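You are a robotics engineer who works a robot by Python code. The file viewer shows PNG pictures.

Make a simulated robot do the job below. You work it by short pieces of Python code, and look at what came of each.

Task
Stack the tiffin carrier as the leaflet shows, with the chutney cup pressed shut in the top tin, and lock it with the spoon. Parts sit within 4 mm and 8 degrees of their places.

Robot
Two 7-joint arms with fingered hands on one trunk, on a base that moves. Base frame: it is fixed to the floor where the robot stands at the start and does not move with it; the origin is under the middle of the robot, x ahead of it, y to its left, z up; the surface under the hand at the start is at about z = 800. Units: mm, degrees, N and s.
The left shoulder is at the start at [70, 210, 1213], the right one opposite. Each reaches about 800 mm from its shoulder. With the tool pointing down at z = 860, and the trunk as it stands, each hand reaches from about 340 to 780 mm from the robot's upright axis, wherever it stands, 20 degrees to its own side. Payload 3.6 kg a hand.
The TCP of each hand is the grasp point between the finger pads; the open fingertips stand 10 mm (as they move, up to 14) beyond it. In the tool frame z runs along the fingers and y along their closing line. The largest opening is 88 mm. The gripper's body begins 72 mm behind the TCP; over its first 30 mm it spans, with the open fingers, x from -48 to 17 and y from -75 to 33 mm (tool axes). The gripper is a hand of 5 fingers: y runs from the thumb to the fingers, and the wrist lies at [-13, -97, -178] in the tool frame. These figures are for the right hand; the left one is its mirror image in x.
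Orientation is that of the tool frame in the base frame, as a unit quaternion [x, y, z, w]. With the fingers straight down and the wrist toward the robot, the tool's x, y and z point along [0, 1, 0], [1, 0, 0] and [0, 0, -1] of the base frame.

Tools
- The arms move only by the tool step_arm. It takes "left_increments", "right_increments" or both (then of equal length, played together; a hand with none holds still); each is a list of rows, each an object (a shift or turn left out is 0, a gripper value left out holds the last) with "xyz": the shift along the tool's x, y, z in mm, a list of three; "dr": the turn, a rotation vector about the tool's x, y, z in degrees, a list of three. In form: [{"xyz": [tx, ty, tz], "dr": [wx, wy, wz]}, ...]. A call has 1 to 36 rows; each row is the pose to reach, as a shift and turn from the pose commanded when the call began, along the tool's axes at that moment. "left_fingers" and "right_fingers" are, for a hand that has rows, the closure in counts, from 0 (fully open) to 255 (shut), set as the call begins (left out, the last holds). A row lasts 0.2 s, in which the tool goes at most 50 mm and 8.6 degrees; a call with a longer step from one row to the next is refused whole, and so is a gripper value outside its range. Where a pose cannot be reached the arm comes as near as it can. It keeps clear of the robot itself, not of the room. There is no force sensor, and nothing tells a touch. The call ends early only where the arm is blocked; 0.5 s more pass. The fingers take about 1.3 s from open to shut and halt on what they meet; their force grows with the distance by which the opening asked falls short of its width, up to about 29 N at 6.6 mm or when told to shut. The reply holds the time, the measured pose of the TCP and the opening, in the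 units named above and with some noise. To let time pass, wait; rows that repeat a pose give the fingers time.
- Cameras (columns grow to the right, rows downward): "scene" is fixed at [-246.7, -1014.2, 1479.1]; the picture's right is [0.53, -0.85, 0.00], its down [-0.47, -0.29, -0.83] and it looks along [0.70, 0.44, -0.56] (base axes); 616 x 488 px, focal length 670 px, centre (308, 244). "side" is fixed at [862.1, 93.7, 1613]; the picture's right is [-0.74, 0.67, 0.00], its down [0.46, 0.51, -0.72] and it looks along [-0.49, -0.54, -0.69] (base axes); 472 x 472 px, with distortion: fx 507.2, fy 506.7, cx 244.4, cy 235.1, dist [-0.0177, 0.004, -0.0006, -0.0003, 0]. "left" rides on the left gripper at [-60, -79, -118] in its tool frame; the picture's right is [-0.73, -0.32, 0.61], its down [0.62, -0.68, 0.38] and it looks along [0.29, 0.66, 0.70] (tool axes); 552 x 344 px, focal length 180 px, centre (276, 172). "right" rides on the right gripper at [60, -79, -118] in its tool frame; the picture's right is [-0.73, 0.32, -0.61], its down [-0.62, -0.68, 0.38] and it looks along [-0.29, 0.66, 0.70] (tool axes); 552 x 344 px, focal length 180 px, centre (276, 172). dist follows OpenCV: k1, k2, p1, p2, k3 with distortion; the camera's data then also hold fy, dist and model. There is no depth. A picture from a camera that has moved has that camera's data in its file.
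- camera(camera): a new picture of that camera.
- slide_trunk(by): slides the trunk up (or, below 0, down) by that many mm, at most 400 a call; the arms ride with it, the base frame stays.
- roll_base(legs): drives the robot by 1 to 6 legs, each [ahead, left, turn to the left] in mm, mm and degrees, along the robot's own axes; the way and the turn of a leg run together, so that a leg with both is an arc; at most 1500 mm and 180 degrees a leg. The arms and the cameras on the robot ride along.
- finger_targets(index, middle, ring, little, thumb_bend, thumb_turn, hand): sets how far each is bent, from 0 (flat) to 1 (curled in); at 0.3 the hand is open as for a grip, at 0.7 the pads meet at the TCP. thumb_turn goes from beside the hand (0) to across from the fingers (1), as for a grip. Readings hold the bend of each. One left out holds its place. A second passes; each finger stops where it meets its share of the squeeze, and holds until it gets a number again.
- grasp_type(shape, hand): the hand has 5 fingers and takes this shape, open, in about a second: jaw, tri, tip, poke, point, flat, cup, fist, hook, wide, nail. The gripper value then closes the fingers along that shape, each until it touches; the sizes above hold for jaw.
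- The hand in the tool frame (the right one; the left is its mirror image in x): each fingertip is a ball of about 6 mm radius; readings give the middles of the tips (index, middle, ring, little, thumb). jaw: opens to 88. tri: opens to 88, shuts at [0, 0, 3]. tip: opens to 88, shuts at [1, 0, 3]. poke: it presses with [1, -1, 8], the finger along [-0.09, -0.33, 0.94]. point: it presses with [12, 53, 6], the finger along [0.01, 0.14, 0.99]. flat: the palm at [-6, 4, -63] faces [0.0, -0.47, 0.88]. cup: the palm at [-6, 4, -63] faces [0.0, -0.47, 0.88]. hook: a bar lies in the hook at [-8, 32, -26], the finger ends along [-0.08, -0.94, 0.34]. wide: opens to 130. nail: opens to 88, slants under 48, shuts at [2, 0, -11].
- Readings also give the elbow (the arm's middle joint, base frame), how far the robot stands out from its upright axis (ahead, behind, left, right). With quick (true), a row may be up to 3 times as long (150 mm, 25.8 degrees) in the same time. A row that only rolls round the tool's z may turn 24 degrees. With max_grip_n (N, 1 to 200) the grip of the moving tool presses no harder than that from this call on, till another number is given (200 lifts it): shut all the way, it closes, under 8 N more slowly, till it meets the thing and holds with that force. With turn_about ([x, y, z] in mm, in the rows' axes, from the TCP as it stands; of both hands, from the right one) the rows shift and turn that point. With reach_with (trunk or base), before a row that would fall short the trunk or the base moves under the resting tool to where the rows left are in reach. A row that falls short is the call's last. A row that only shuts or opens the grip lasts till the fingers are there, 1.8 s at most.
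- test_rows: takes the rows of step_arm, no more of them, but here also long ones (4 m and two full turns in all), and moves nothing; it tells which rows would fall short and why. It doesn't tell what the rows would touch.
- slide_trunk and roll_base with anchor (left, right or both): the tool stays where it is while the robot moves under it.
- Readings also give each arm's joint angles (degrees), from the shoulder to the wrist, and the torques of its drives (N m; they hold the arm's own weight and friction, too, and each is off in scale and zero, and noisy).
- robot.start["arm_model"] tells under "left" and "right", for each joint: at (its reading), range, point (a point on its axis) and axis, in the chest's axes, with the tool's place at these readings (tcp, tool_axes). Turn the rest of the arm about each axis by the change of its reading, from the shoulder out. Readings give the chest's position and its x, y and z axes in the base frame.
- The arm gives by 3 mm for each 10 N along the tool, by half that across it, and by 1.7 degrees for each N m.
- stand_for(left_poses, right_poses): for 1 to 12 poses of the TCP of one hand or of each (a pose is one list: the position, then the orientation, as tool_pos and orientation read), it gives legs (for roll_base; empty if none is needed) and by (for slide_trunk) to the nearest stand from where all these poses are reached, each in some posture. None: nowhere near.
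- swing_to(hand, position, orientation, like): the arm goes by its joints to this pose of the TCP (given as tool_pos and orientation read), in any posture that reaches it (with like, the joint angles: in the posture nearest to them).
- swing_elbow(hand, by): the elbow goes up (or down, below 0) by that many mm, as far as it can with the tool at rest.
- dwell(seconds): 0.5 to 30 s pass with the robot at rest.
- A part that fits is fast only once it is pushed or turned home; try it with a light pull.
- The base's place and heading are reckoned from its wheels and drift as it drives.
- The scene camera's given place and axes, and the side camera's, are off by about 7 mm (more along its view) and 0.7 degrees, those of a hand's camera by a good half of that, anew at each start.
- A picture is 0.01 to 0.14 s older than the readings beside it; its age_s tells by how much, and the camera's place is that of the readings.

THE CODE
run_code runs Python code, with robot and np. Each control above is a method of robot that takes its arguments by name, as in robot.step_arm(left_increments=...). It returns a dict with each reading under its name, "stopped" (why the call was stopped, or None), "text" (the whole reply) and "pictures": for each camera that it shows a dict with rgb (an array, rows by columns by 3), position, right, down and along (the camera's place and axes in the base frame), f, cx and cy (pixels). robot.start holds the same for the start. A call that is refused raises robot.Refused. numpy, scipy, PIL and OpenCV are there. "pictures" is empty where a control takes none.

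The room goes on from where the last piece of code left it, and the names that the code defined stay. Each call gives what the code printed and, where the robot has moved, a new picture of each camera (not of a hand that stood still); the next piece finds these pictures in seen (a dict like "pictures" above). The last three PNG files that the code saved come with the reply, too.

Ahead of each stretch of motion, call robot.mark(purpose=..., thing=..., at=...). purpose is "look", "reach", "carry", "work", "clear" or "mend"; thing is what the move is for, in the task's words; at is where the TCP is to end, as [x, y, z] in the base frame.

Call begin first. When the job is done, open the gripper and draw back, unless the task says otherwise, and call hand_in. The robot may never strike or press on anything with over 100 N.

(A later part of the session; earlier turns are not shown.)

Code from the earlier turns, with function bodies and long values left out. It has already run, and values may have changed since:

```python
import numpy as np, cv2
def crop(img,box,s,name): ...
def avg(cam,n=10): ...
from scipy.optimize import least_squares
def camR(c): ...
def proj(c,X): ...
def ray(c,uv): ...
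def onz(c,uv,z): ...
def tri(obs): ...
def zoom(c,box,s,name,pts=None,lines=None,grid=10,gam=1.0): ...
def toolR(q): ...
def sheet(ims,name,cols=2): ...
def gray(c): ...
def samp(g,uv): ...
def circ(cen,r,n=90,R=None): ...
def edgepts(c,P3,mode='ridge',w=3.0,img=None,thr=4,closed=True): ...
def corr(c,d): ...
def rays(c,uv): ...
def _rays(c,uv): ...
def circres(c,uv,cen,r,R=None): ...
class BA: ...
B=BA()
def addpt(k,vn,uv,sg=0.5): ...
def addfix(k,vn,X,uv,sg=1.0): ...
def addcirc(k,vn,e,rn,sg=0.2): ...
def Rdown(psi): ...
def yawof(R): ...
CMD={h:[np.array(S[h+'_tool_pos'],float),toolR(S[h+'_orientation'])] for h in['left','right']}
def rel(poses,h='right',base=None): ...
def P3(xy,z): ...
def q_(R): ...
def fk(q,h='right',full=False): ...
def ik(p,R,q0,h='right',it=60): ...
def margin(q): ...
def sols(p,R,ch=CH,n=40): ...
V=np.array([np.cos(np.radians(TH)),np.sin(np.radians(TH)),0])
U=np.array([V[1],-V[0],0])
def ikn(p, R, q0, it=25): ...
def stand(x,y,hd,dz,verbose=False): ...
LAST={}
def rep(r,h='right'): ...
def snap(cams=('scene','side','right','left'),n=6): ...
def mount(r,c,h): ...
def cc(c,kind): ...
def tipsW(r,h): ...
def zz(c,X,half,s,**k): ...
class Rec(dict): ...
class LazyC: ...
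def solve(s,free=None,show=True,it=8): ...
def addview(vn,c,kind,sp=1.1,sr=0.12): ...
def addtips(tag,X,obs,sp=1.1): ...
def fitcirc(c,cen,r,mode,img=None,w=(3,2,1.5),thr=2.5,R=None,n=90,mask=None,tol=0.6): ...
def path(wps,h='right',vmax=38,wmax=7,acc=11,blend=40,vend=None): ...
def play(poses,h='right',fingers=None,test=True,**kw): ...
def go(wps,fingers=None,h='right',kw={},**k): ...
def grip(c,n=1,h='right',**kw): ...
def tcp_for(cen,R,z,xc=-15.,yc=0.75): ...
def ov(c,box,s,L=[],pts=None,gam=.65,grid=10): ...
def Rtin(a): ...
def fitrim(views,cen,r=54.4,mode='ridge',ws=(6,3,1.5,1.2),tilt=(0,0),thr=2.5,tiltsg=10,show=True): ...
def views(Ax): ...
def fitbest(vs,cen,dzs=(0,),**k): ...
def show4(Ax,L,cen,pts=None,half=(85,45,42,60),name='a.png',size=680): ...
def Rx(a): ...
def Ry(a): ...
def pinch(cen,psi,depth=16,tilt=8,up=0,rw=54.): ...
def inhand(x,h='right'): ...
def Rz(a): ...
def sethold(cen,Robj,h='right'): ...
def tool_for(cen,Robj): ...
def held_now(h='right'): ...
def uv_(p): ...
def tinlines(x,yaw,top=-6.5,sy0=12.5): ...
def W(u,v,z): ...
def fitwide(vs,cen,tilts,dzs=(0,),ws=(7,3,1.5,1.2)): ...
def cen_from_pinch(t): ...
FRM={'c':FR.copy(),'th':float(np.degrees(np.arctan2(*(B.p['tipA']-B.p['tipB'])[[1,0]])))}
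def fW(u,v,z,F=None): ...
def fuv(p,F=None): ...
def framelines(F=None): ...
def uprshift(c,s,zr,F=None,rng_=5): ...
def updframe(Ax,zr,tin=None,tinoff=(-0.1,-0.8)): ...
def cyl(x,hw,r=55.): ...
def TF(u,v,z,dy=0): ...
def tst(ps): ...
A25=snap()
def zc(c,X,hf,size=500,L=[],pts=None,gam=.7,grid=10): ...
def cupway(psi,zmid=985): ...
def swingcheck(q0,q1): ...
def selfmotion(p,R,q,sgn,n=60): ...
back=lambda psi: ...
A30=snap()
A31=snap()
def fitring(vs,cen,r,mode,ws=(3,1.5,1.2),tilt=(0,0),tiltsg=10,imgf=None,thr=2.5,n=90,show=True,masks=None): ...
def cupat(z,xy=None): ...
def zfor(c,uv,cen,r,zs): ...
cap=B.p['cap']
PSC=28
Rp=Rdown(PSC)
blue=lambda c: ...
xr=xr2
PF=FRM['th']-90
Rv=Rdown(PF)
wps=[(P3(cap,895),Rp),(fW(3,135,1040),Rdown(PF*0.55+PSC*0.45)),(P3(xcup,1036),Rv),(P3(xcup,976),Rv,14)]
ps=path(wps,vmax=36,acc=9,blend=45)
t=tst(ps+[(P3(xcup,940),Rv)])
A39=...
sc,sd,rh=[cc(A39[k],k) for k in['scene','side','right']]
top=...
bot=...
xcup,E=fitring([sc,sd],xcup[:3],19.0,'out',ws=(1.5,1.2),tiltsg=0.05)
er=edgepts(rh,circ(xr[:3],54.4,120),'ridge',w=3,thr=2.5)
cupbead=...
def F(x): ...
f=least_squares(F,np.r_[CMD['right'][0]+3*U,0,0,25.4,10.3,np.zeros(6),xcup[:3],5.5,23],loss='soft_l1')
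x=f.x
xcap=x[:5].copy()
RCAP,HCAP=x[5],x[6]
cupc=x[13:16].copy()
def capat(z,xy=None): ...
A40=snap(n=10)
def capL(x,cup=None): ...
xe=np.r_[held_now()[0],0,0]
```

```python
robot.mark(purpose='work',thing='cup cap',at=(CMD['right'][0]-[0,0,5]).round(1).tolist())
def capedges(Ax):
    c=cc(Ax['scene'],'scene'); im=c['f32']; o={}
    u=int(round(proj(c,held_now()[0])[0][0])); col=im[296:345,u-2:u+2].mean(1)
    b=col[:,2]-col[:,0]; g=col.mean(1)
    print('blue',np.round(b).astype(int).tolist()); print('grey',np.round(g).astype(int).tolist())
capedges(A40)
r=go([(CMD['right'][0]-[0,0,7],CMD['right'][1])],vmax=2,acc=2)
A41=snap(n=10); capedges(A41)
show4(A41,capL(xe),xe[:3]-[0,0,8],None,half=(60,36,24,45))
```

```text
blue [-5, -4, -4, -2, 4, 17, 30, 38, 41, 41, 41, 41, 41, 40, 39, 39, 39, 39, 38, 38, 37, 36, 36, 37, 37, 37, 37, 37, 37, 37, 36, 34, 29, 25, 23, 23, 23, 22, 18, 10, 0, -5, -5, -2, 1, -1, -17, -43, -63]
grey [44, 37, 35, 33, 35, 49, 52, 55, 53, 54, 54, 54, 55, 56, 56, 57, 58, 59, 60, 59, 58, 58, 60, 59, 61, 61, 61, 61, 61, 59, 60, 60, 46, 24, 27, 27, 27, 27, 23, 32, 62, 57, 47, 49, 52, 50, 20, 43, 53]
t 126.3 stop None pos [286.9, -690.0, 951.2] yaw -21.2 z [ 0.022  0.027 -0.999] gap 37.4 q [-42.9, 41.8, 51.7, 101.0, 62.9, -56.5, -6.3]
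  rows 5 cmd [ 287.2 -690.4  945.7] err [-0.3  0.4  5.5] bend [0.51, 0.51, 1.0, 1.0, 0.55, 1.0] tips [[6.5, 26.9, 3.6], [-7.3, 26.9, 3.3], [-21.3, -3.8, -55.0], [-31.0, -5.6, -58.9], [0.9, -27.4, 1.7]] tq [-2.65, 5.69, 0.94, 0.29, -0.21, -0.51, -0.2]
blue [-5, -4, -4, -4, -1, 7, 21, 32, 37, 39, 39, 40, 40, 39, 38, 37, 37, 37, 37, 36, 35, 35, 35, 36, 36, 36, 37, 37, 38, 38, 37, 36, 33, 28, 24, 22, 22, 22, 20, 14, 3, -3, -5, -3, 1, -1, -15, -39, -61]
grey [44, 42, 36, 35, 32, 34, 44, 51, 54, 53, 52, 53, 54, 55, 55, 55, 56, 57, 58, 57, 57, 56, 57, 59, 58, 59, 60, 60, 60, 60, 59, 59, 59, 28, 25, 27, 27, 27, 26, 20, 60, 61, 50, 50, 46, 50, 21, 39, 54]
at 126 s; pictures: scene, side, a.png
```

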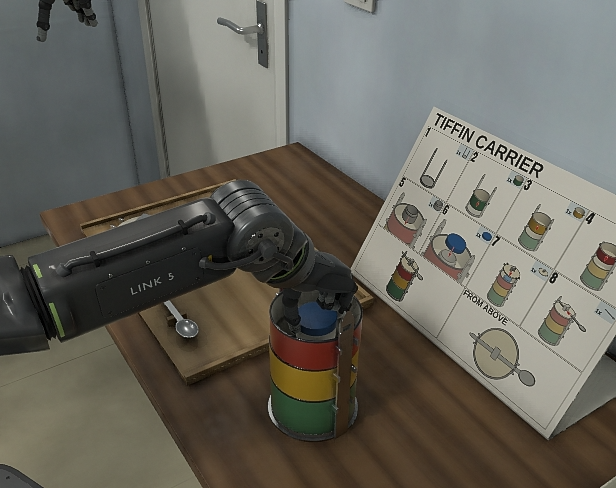

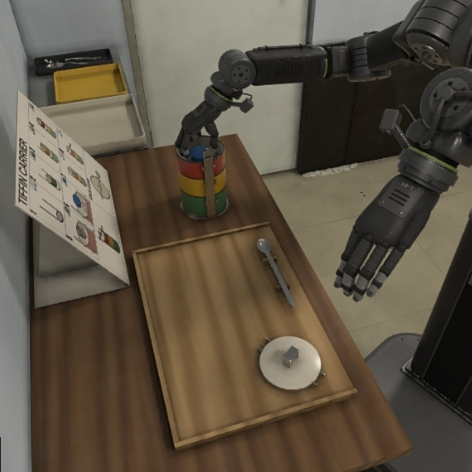

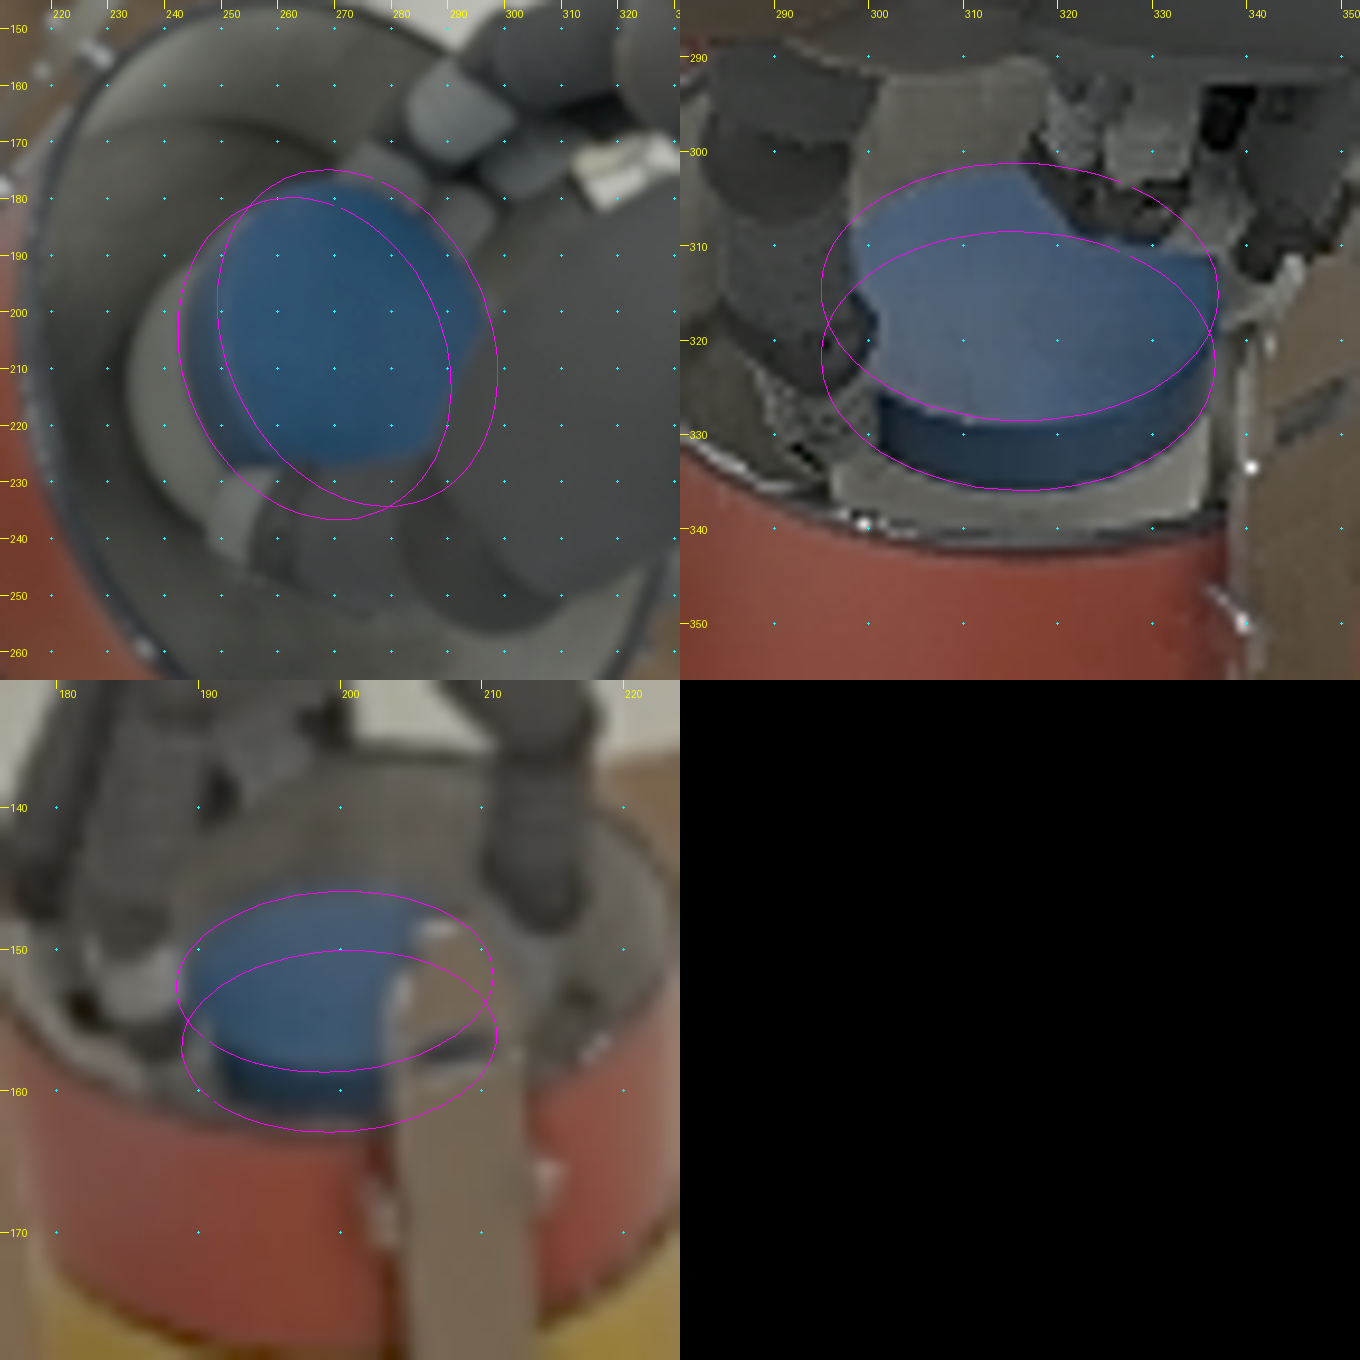

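```python
r=go([(CMD['right'][0]-[0,0,5.5],CMD['right'][1])],vmax=2,acc=2,fingers=255,kw=dict(max_grip_n=200))
A42=snap(n=10); capedges(A42)
show4(A42,capL(xe),xe[:3]-[0,0,8],None,half=(60,36,24,45))
```

```text
t 127.3 stop None pos [287.6, -690.0, 949.5] yaw -21.3 z [ 0.025  0.024 -0.999] gap 37.2 q [-42.7, 41.7, 51.4, 100.7, 62.7, -56.1, -6.4]
  rows 4 cmd [ 287.2 -690.4  940.2] err [0.4 0.4 9.3] bend [0.51, 0.51, 1.0, 1.0, 0.55, 1.0] tips [[6.5, 26.9, 3.6], [-7.3, 26.9, 3.3], [-21.3, -3.8, -55.0], [-31.0, -5.6, -58.9], [-0.3, -28.3, 1.8]] tq [-3.85, 2.71, -1.79, -0.87, -0.27, -1.34, -0.24]
blue [-5, -5, -4, -4, -2, 5, 16, 26, 32, 35, 38, 39, 40, 39, 38, 37, 36, 36, 36, 35, 34, 34, 34, 35, 35, 36, 37, 37, 38, 38, 38, 38, 34, 28, 23, 22, 22, 22, 20, 14, 3, -3, -5, -3, 0, -1, -15, -39, -61]
grey [42, 40, 34, 29, 27, 30, 36, 42, 50, 54, 53, 54, 53, 53, 55, 56, 55, 56, 58, 57, 56, 56, 56, 56, 57, 57, 58, 60, 60, 59, 59, 59, 60, 27, 25, 26, 26, 26, 26, 20, 60, 60, 50, 50, 46, 50, 21, 39, 54]
at 127 s; pictures: scene, side, a.png
```

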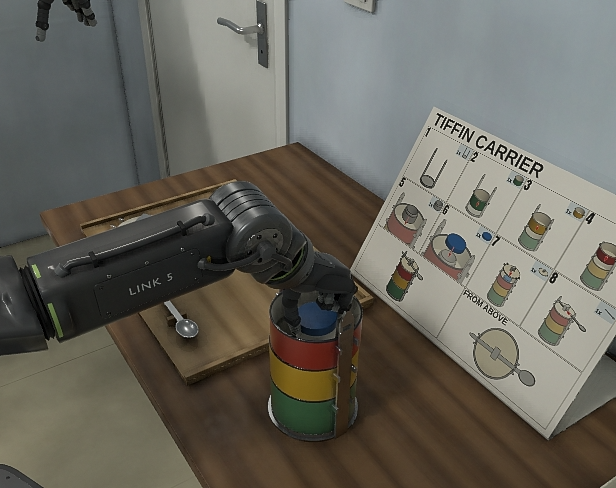

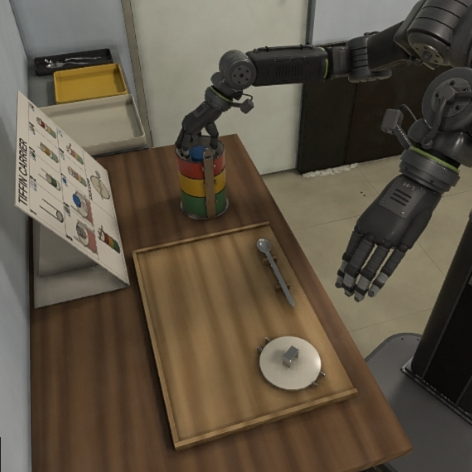

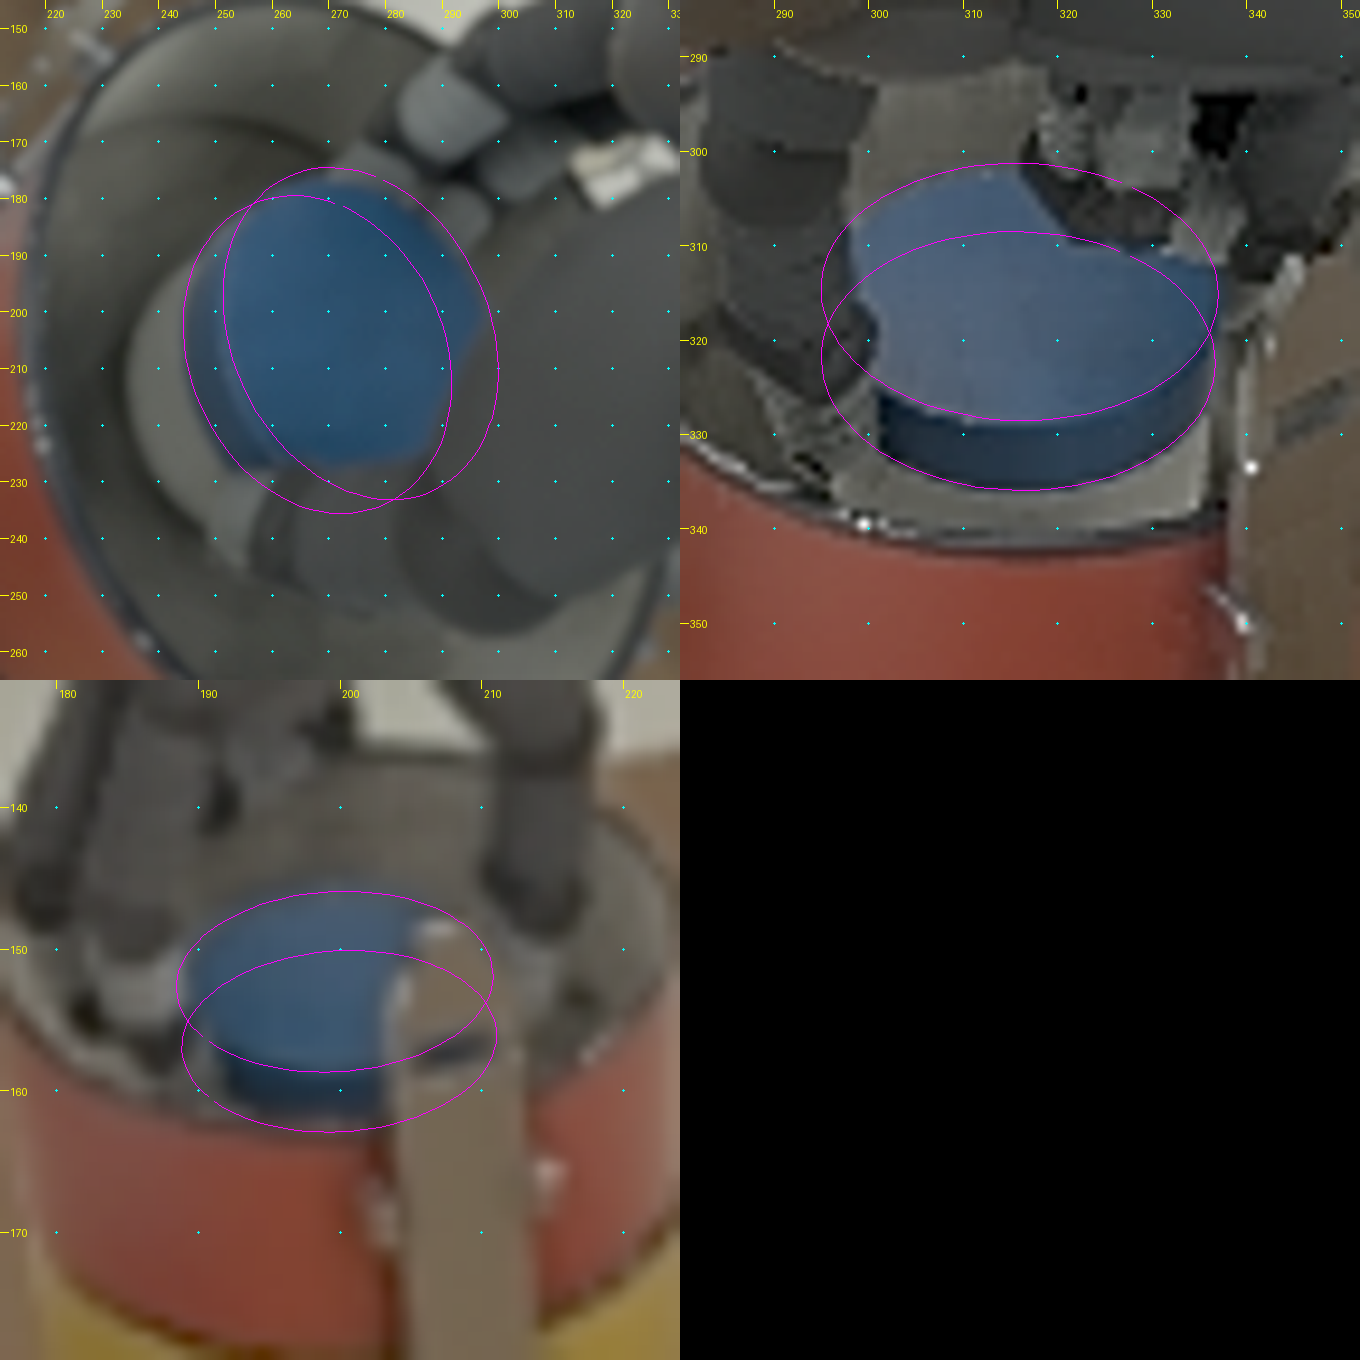

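```python
pz=CMD['right'][0]; Rk=CMD['right'][1]
robot.mark(purpose='work',thing='cup cap',at=P3(pz,960).round(1).tolist())
r=go([(P3(pz,960),Rk)],vmax=5,acc=3)
A43=snap(n=10)
xe2=np.r_[P3(held_now()[0],961.5),0,0]
L=capL(xe2)+[circ(P3(cupc,920.5),23.5)]
show4(A43,L,xe[:3]-[0,0,4],None,half=(60,36,24,45))
sheet([zc(cc(Ax['right'],'right'),P3(cupc,940),45,680) for Ax in(A40,A43)],'b.png')
```

```text
t 129.0 stop None pos [287.6, -689.7, 958.2] yaw -21.2 z [ 0.019  0.032 -0.999] gap 36.3 q [-43.6, 42.0, 53.0, 102.4, 63.0, -58.0, -5.4]
  rows 6 cmd [ 287.2 -690.4  960. ] err [ 0.4  0.7 -1.8] bend [0.51, 0.51, 1.0, 1.0, 0.55, 1.0] tips [[8.4, 26.9, 2.9], [-7.3, 26.9, 3.3], [-21.3, -3.8, -55.0], [-31.0, -5.6, -58.9], [-0.3, -28.3, 1.8]] tq [-0.35, 9.03, 5.32, 3.07, 0.16, 0.51, -0.05]
at 129 s; pictures: scene, right, side, a.png, b.png
```

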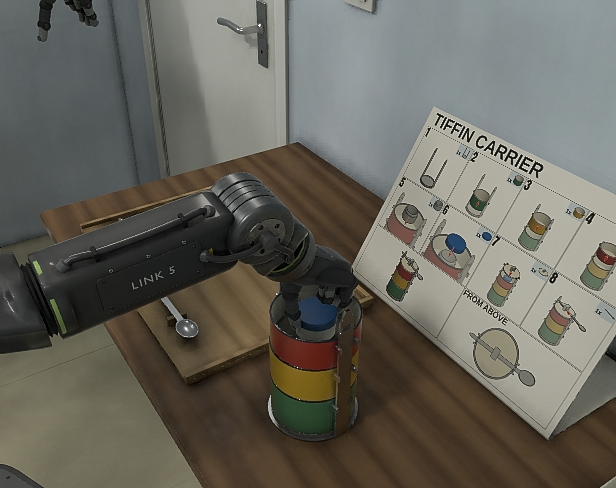

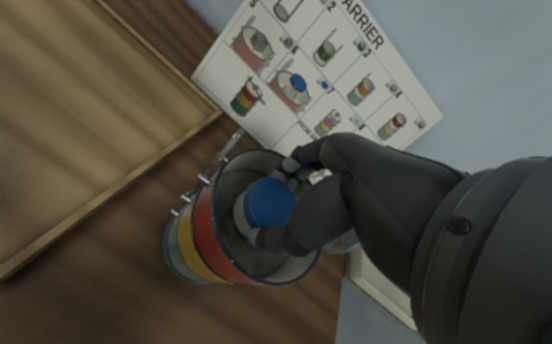

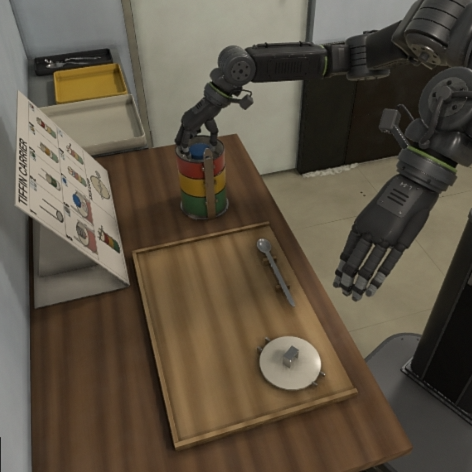

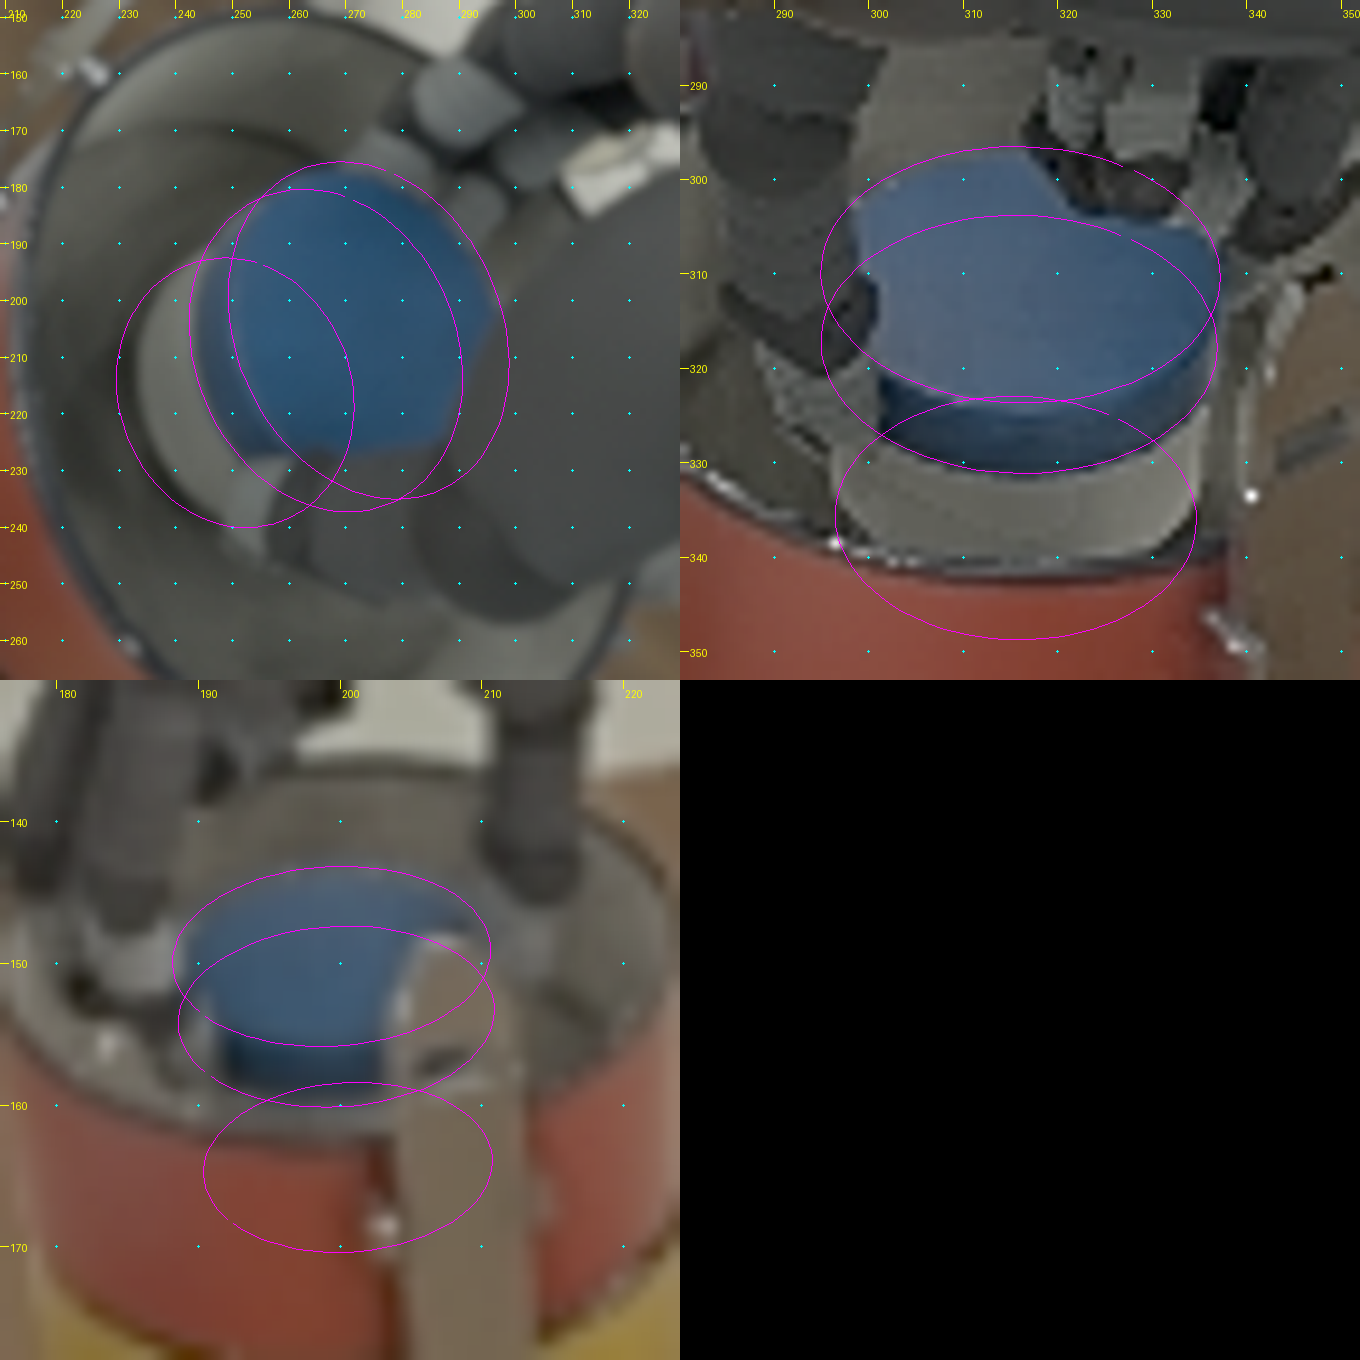

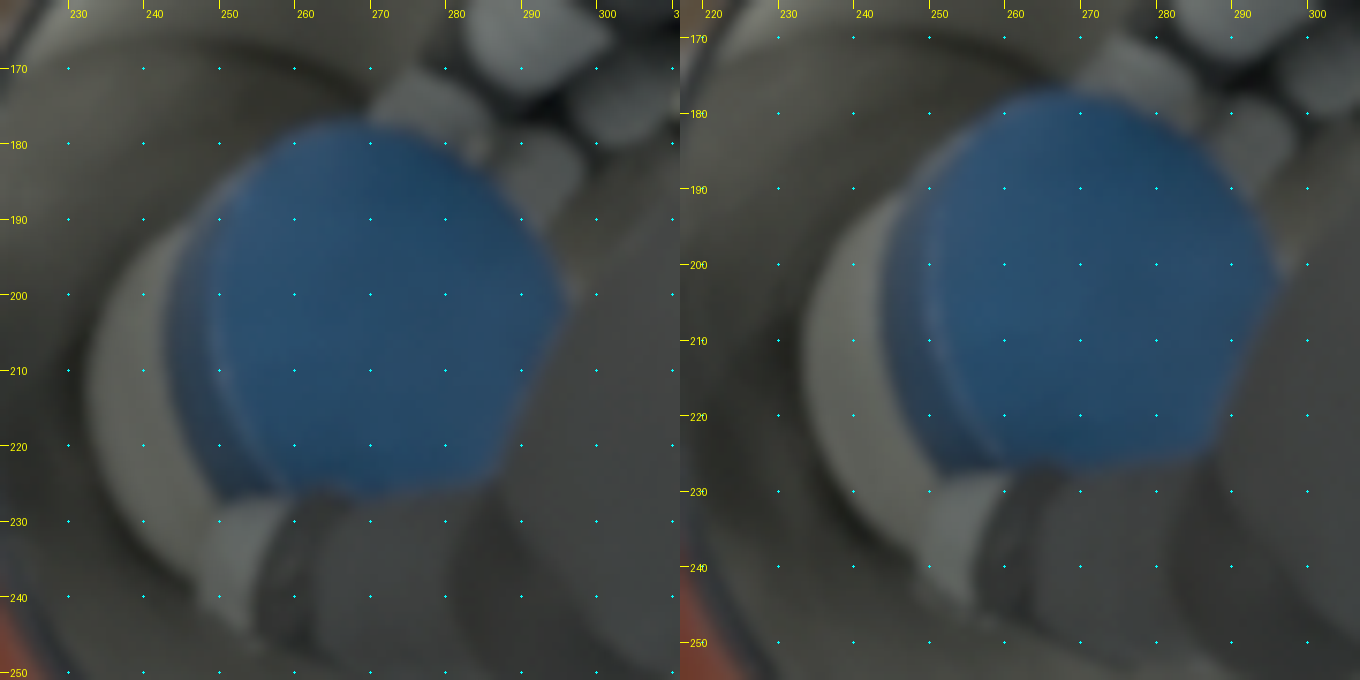

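```python
pt=P3(pz,952.2)+(fW(0.8,-0.6,0)-P3(cupc,0))
robot.mark(purpose='carry',thing='chutney cup',at=pt.round(1).tolist())
r=go([(P3(pt,956.5),Rk),(pt,Rk)],vmax=3,acc=2,blend=2)
robot.mark(purpose='clear',thing='chutney cup',at=P3(pt,1035).round(1).tolist())
r=grip(98,1)
A44=snap(n=8)
xe3=np.r_[fW(0.8,-0.6,953.8),0,0]
show4(A44,capL(xe3)+[circ(xr[:3],54.4)],xe3[:3],None,half=(75,55,30,45))
# lid loop geometry
C=B.C
vs={'A25':cc(A25['right'],'right'),'A31':cc(A31['right'],'right'),'A30':cc(A30['right'],'right'),'r2':C['r2']}
def looplines(cen,yaw,a=13.,b=7.,zt=844.,zb=822.,R=None):
    R=Rz(yaw) if R is None else R; P=lambda x,y,z:np.array(cen)+R@np.array([x,y,z-816.7])
    L=[[P(-b,-a,zt),P(b,-a,zt),P(b,a,zt),P(-b,a,zt),P(-b,-a,zt)]]+[[P(x,y,zt),P(x,y,zb)] for x in(-b,b) for y in(-a,a)]
    L+=[[P(sx*54,sy*12.5,821),P(sx*64.3,sy*12.5,821)] for sx in(1,-1) for sy in(1,-1)]
    return [np.array(l) for l in L]+[circ(cen,55.2,90,R)]
lid=B.p['lid']; L=looplines(lid,100.5,15,7)
sheet([zc(c,lid+[0,0,15],hf,680,L) for c,hf in[(vs['A25'],62),(vs['A31'],55),(vs['A30'],45),(C['scene'],22)]],'b.png')
```

```text
t 130.1 stop None pos [285.2, -692.0, 952.9] yaw -21.2 z [ 0.019  0.032 -0.999] gap 36.3 q [-43.4, 41.6, 52.5, 101.5, 63.2, -57.2, -6.4]
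  rows 5 cmd [ 285.  -691.1  952.2] err [ 0.2 -0.9  0.7] bend [0.51, 0.51, 1.0, 1.0, 0.55, 1.0] tips [[8.4, 26.9, 2.9], [-7.3, 26.9, 3.3], [-21.3, -3.8, -55.0], [-31.0, -5.6, -58.9], [-0.3, -28.3, 1.8]] tq [-0.4, 8.2, 5.24, 3.13, 0.17, 0.6, -0.06]
t 131.7 stop None pos [285.1, -691.9, 952.9] yaw -21.1 z [ 0.019  0.032 -0.999] gap 55.2 q [-43.4, 41.6, 52.5, 101.5, 63.2, -57.2, -6.4]
  rows 1 cmd [ 285.  -691.1  952.2] err [ 0.1 -0.8  0.7] bend [0.45, 0.44, 0.95, 0.98, 0.45, 0.99] tips [[7.5, 32.8, 3.3], [-7.6, 34.0, 3.3], [-21.0, -5.5, -47.8], [-30.8, -7.3, -54.4], [0.1, -32.9, 2.2]] tq [-1.08, 8.45, 5.25, 3.26, 0.13, 0.45, -0.03]
at 132 s; pictures: scene, right, side, a.png, b.png
```

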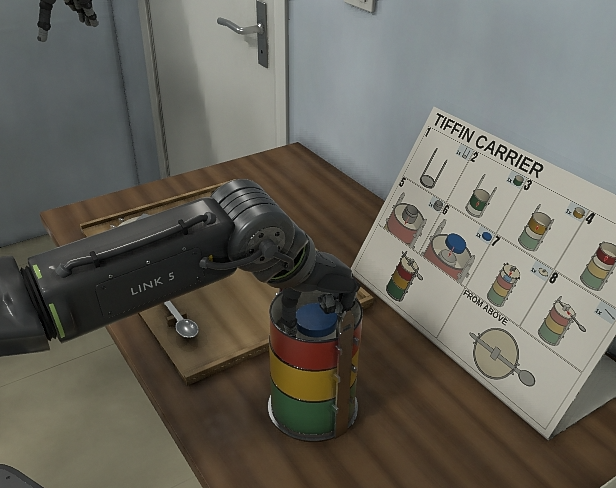

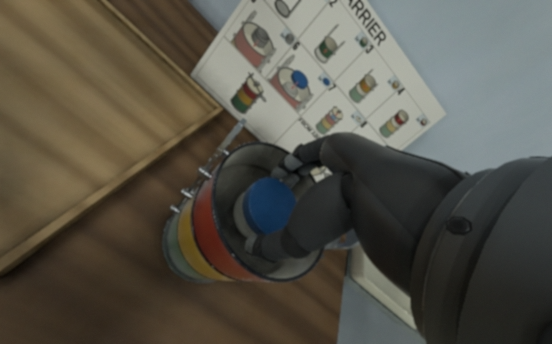

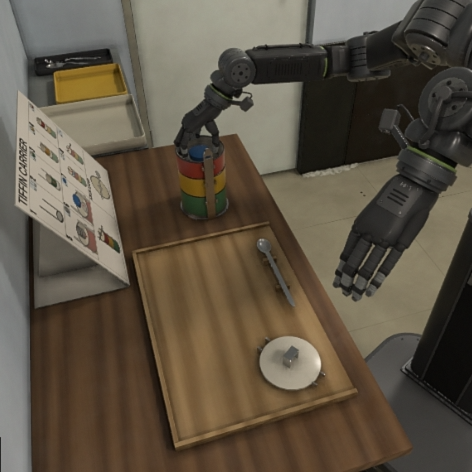

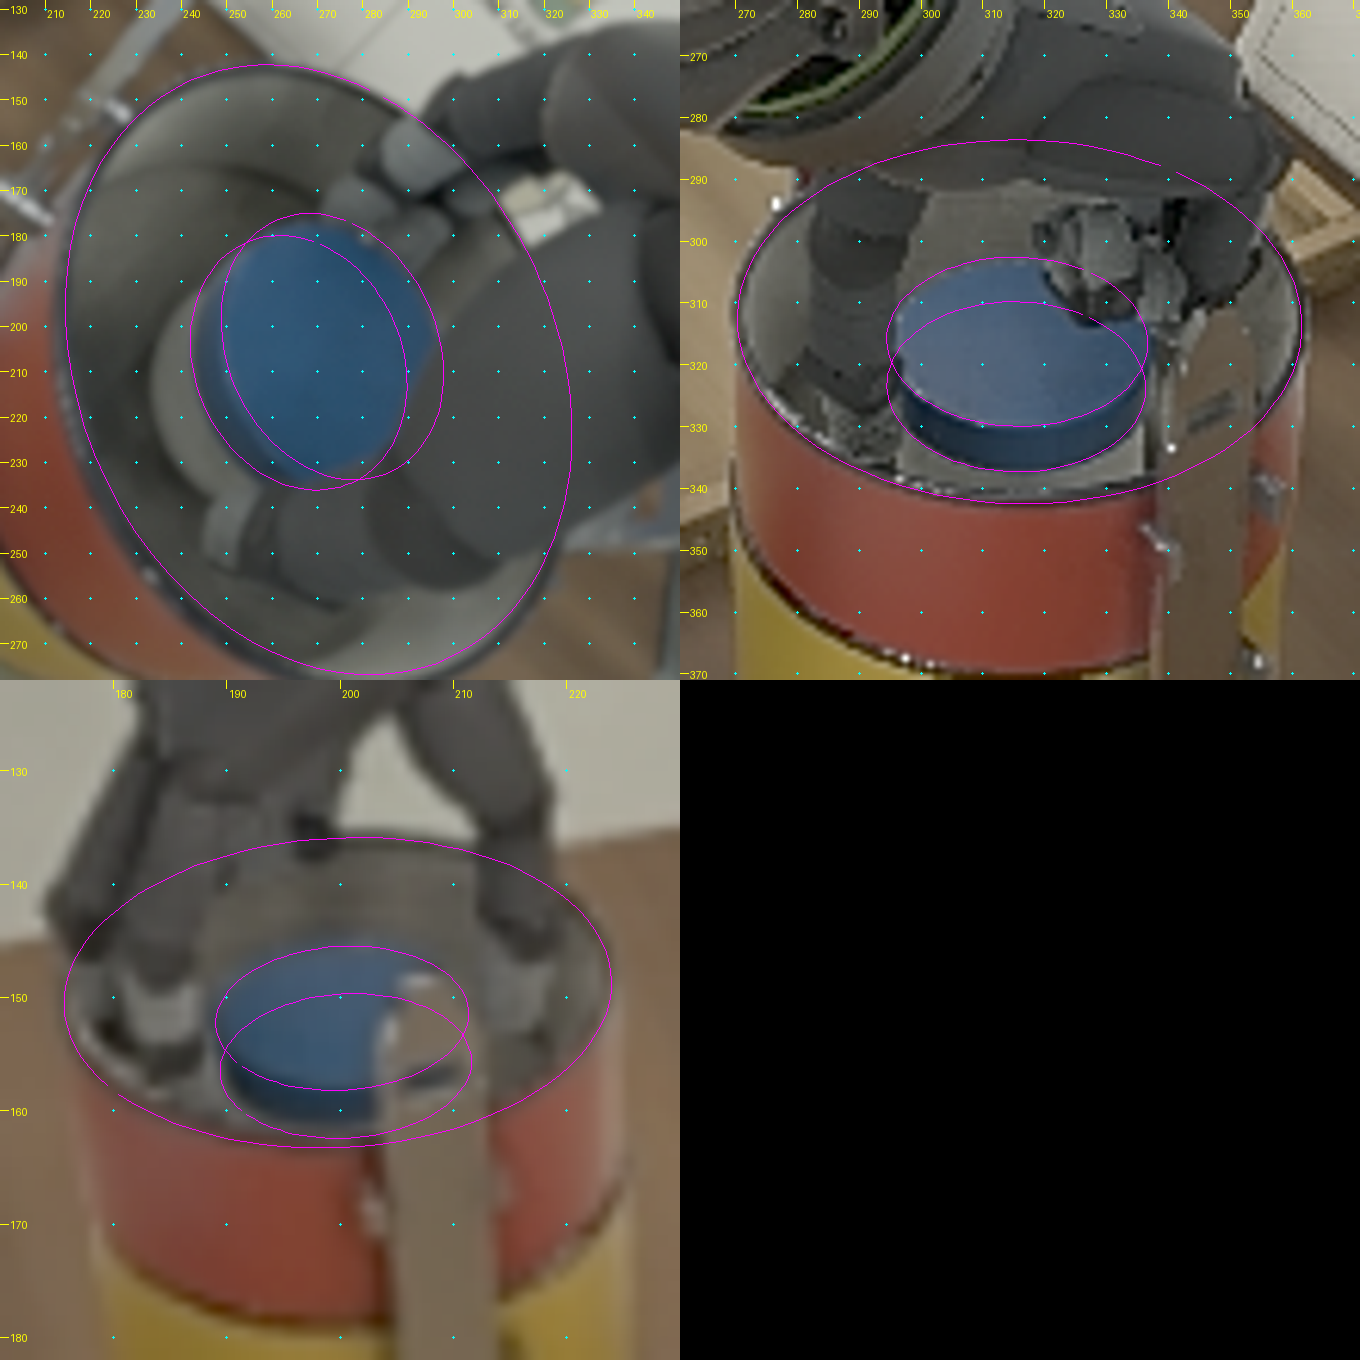

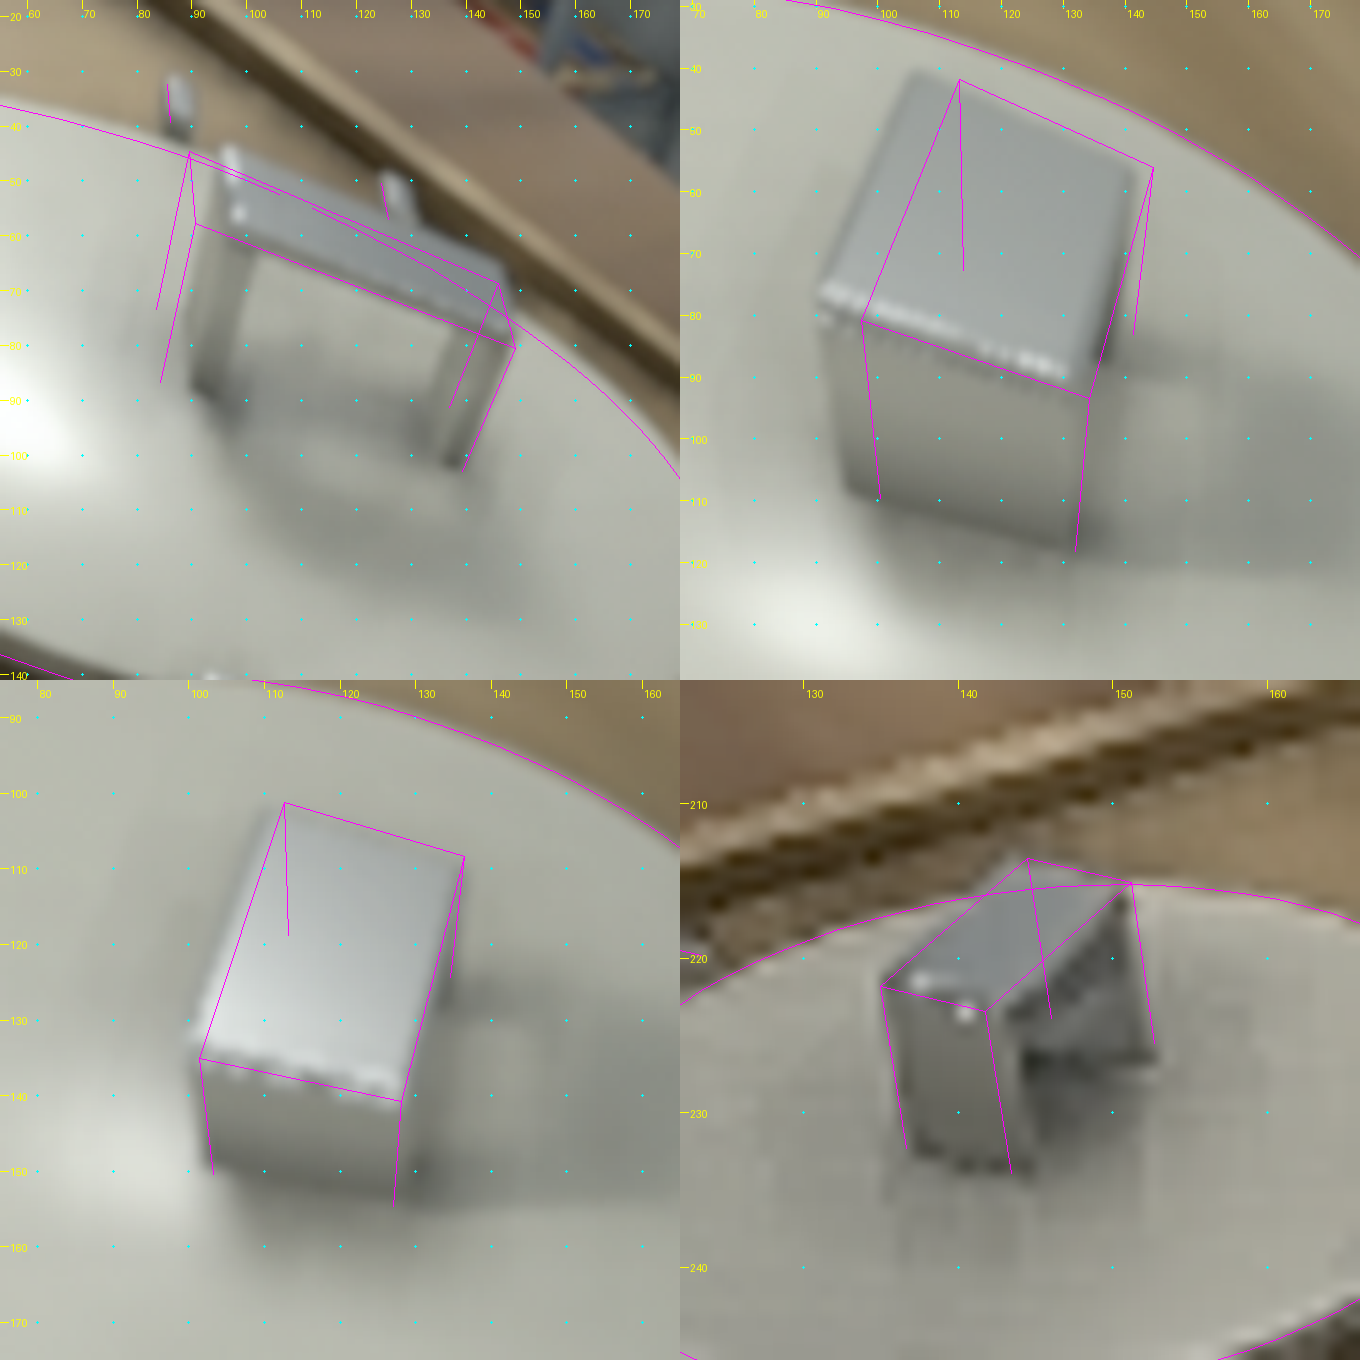

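```python
p0,R0=CMD['right']; PSL=10.5; Rl=Rdown(PSL); pl=P3(lid,837)
w=[(P3(p0,985),R0,14),(P3(p0,1035),R0),(fW(3,120,1035),Rdown(PF*0.7+PSL*0.3)),(P3(pl,905)-12*V,Rl),(P3(pl,864),Rl)]
ps=path(w,vmax=38,acc=10,blend=45)
t=tst(ps+[(pl,Rl),(P3(pl,920),Rl),(fW(0,130,1060),Rdown(-12)),(fW(0,0,1055),Rv),(fW(0,0,980),Rv)]); print(len(ps),t)
if t.startswith('every'):
    robot.mark(purpose='reach',thing='lid',at=pl.round(1).tolist())
    r=play(ps)
    A45=snap(n=8); L=looplines(lid,100.5,14.3,7.7)
    show4(A45,L,lid+[0,0,15],tipsW(LAST,'right'),half=(75,45,42,50))
    xr,E=fitbest(views(A45)[:2],xr[:3],ws=(3,2,1.5,1.2))
    updframe(A45,{('scene',-1):(870,960),('side',1):(870,960)},xr,tinoff=(0.7,-0.6)); print(fuv(xr))
    xe3=np.r_[P3(xr,953.8),0,0]
    show4({k:A45[k] for k in['scene','side']},capL(xe3)+[circ(xr[:3],54.4)]+framelines(),xe3[:3]+[0,0,15],None,half=(75,55,32,45),name='b.png')
```

```text
21 every row is in reach
t 136.4 stop None pos [460.0, -228.6, 863.0] yaw 10.55 z [-0.005 -0.003 -1.   ] gap 54.6 q [7.7, 28.8, -33.9, 110.2, 10.0, -66.8, 31.2]
  rows 21 cmd [ 460.5 -228.3  864. ] err [-0.5 -0.3 -1. ] bend [0.45, 0.45, 0.95, 0.96, 0.45, 0.99] tips [[7.5, 32.8, 3.3], [-7.6, 34.0, 3.3], [-21.0, -5.5, -47.8], [-31.4, -7.2, -52.4], [0.1, -32.9, 2.2]] tq [6.49, 1.92, 2.91, 5.08, -0.24, 0.5, -0.05]
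rim [ 287.26 -692.34  960.79   -0.02   -0.27] [102, 90]
frame moved [-0.02  0.13] 0.04 res [ 0.2 -0.3 -0.5  0.6]
{'c': array([ 286.50358577, -691.14246561]), 'th': 68.87490455427785}
[ 1.13 -0.85]
at 136 s; pictures: scene, right, side, a.png, b.png
```

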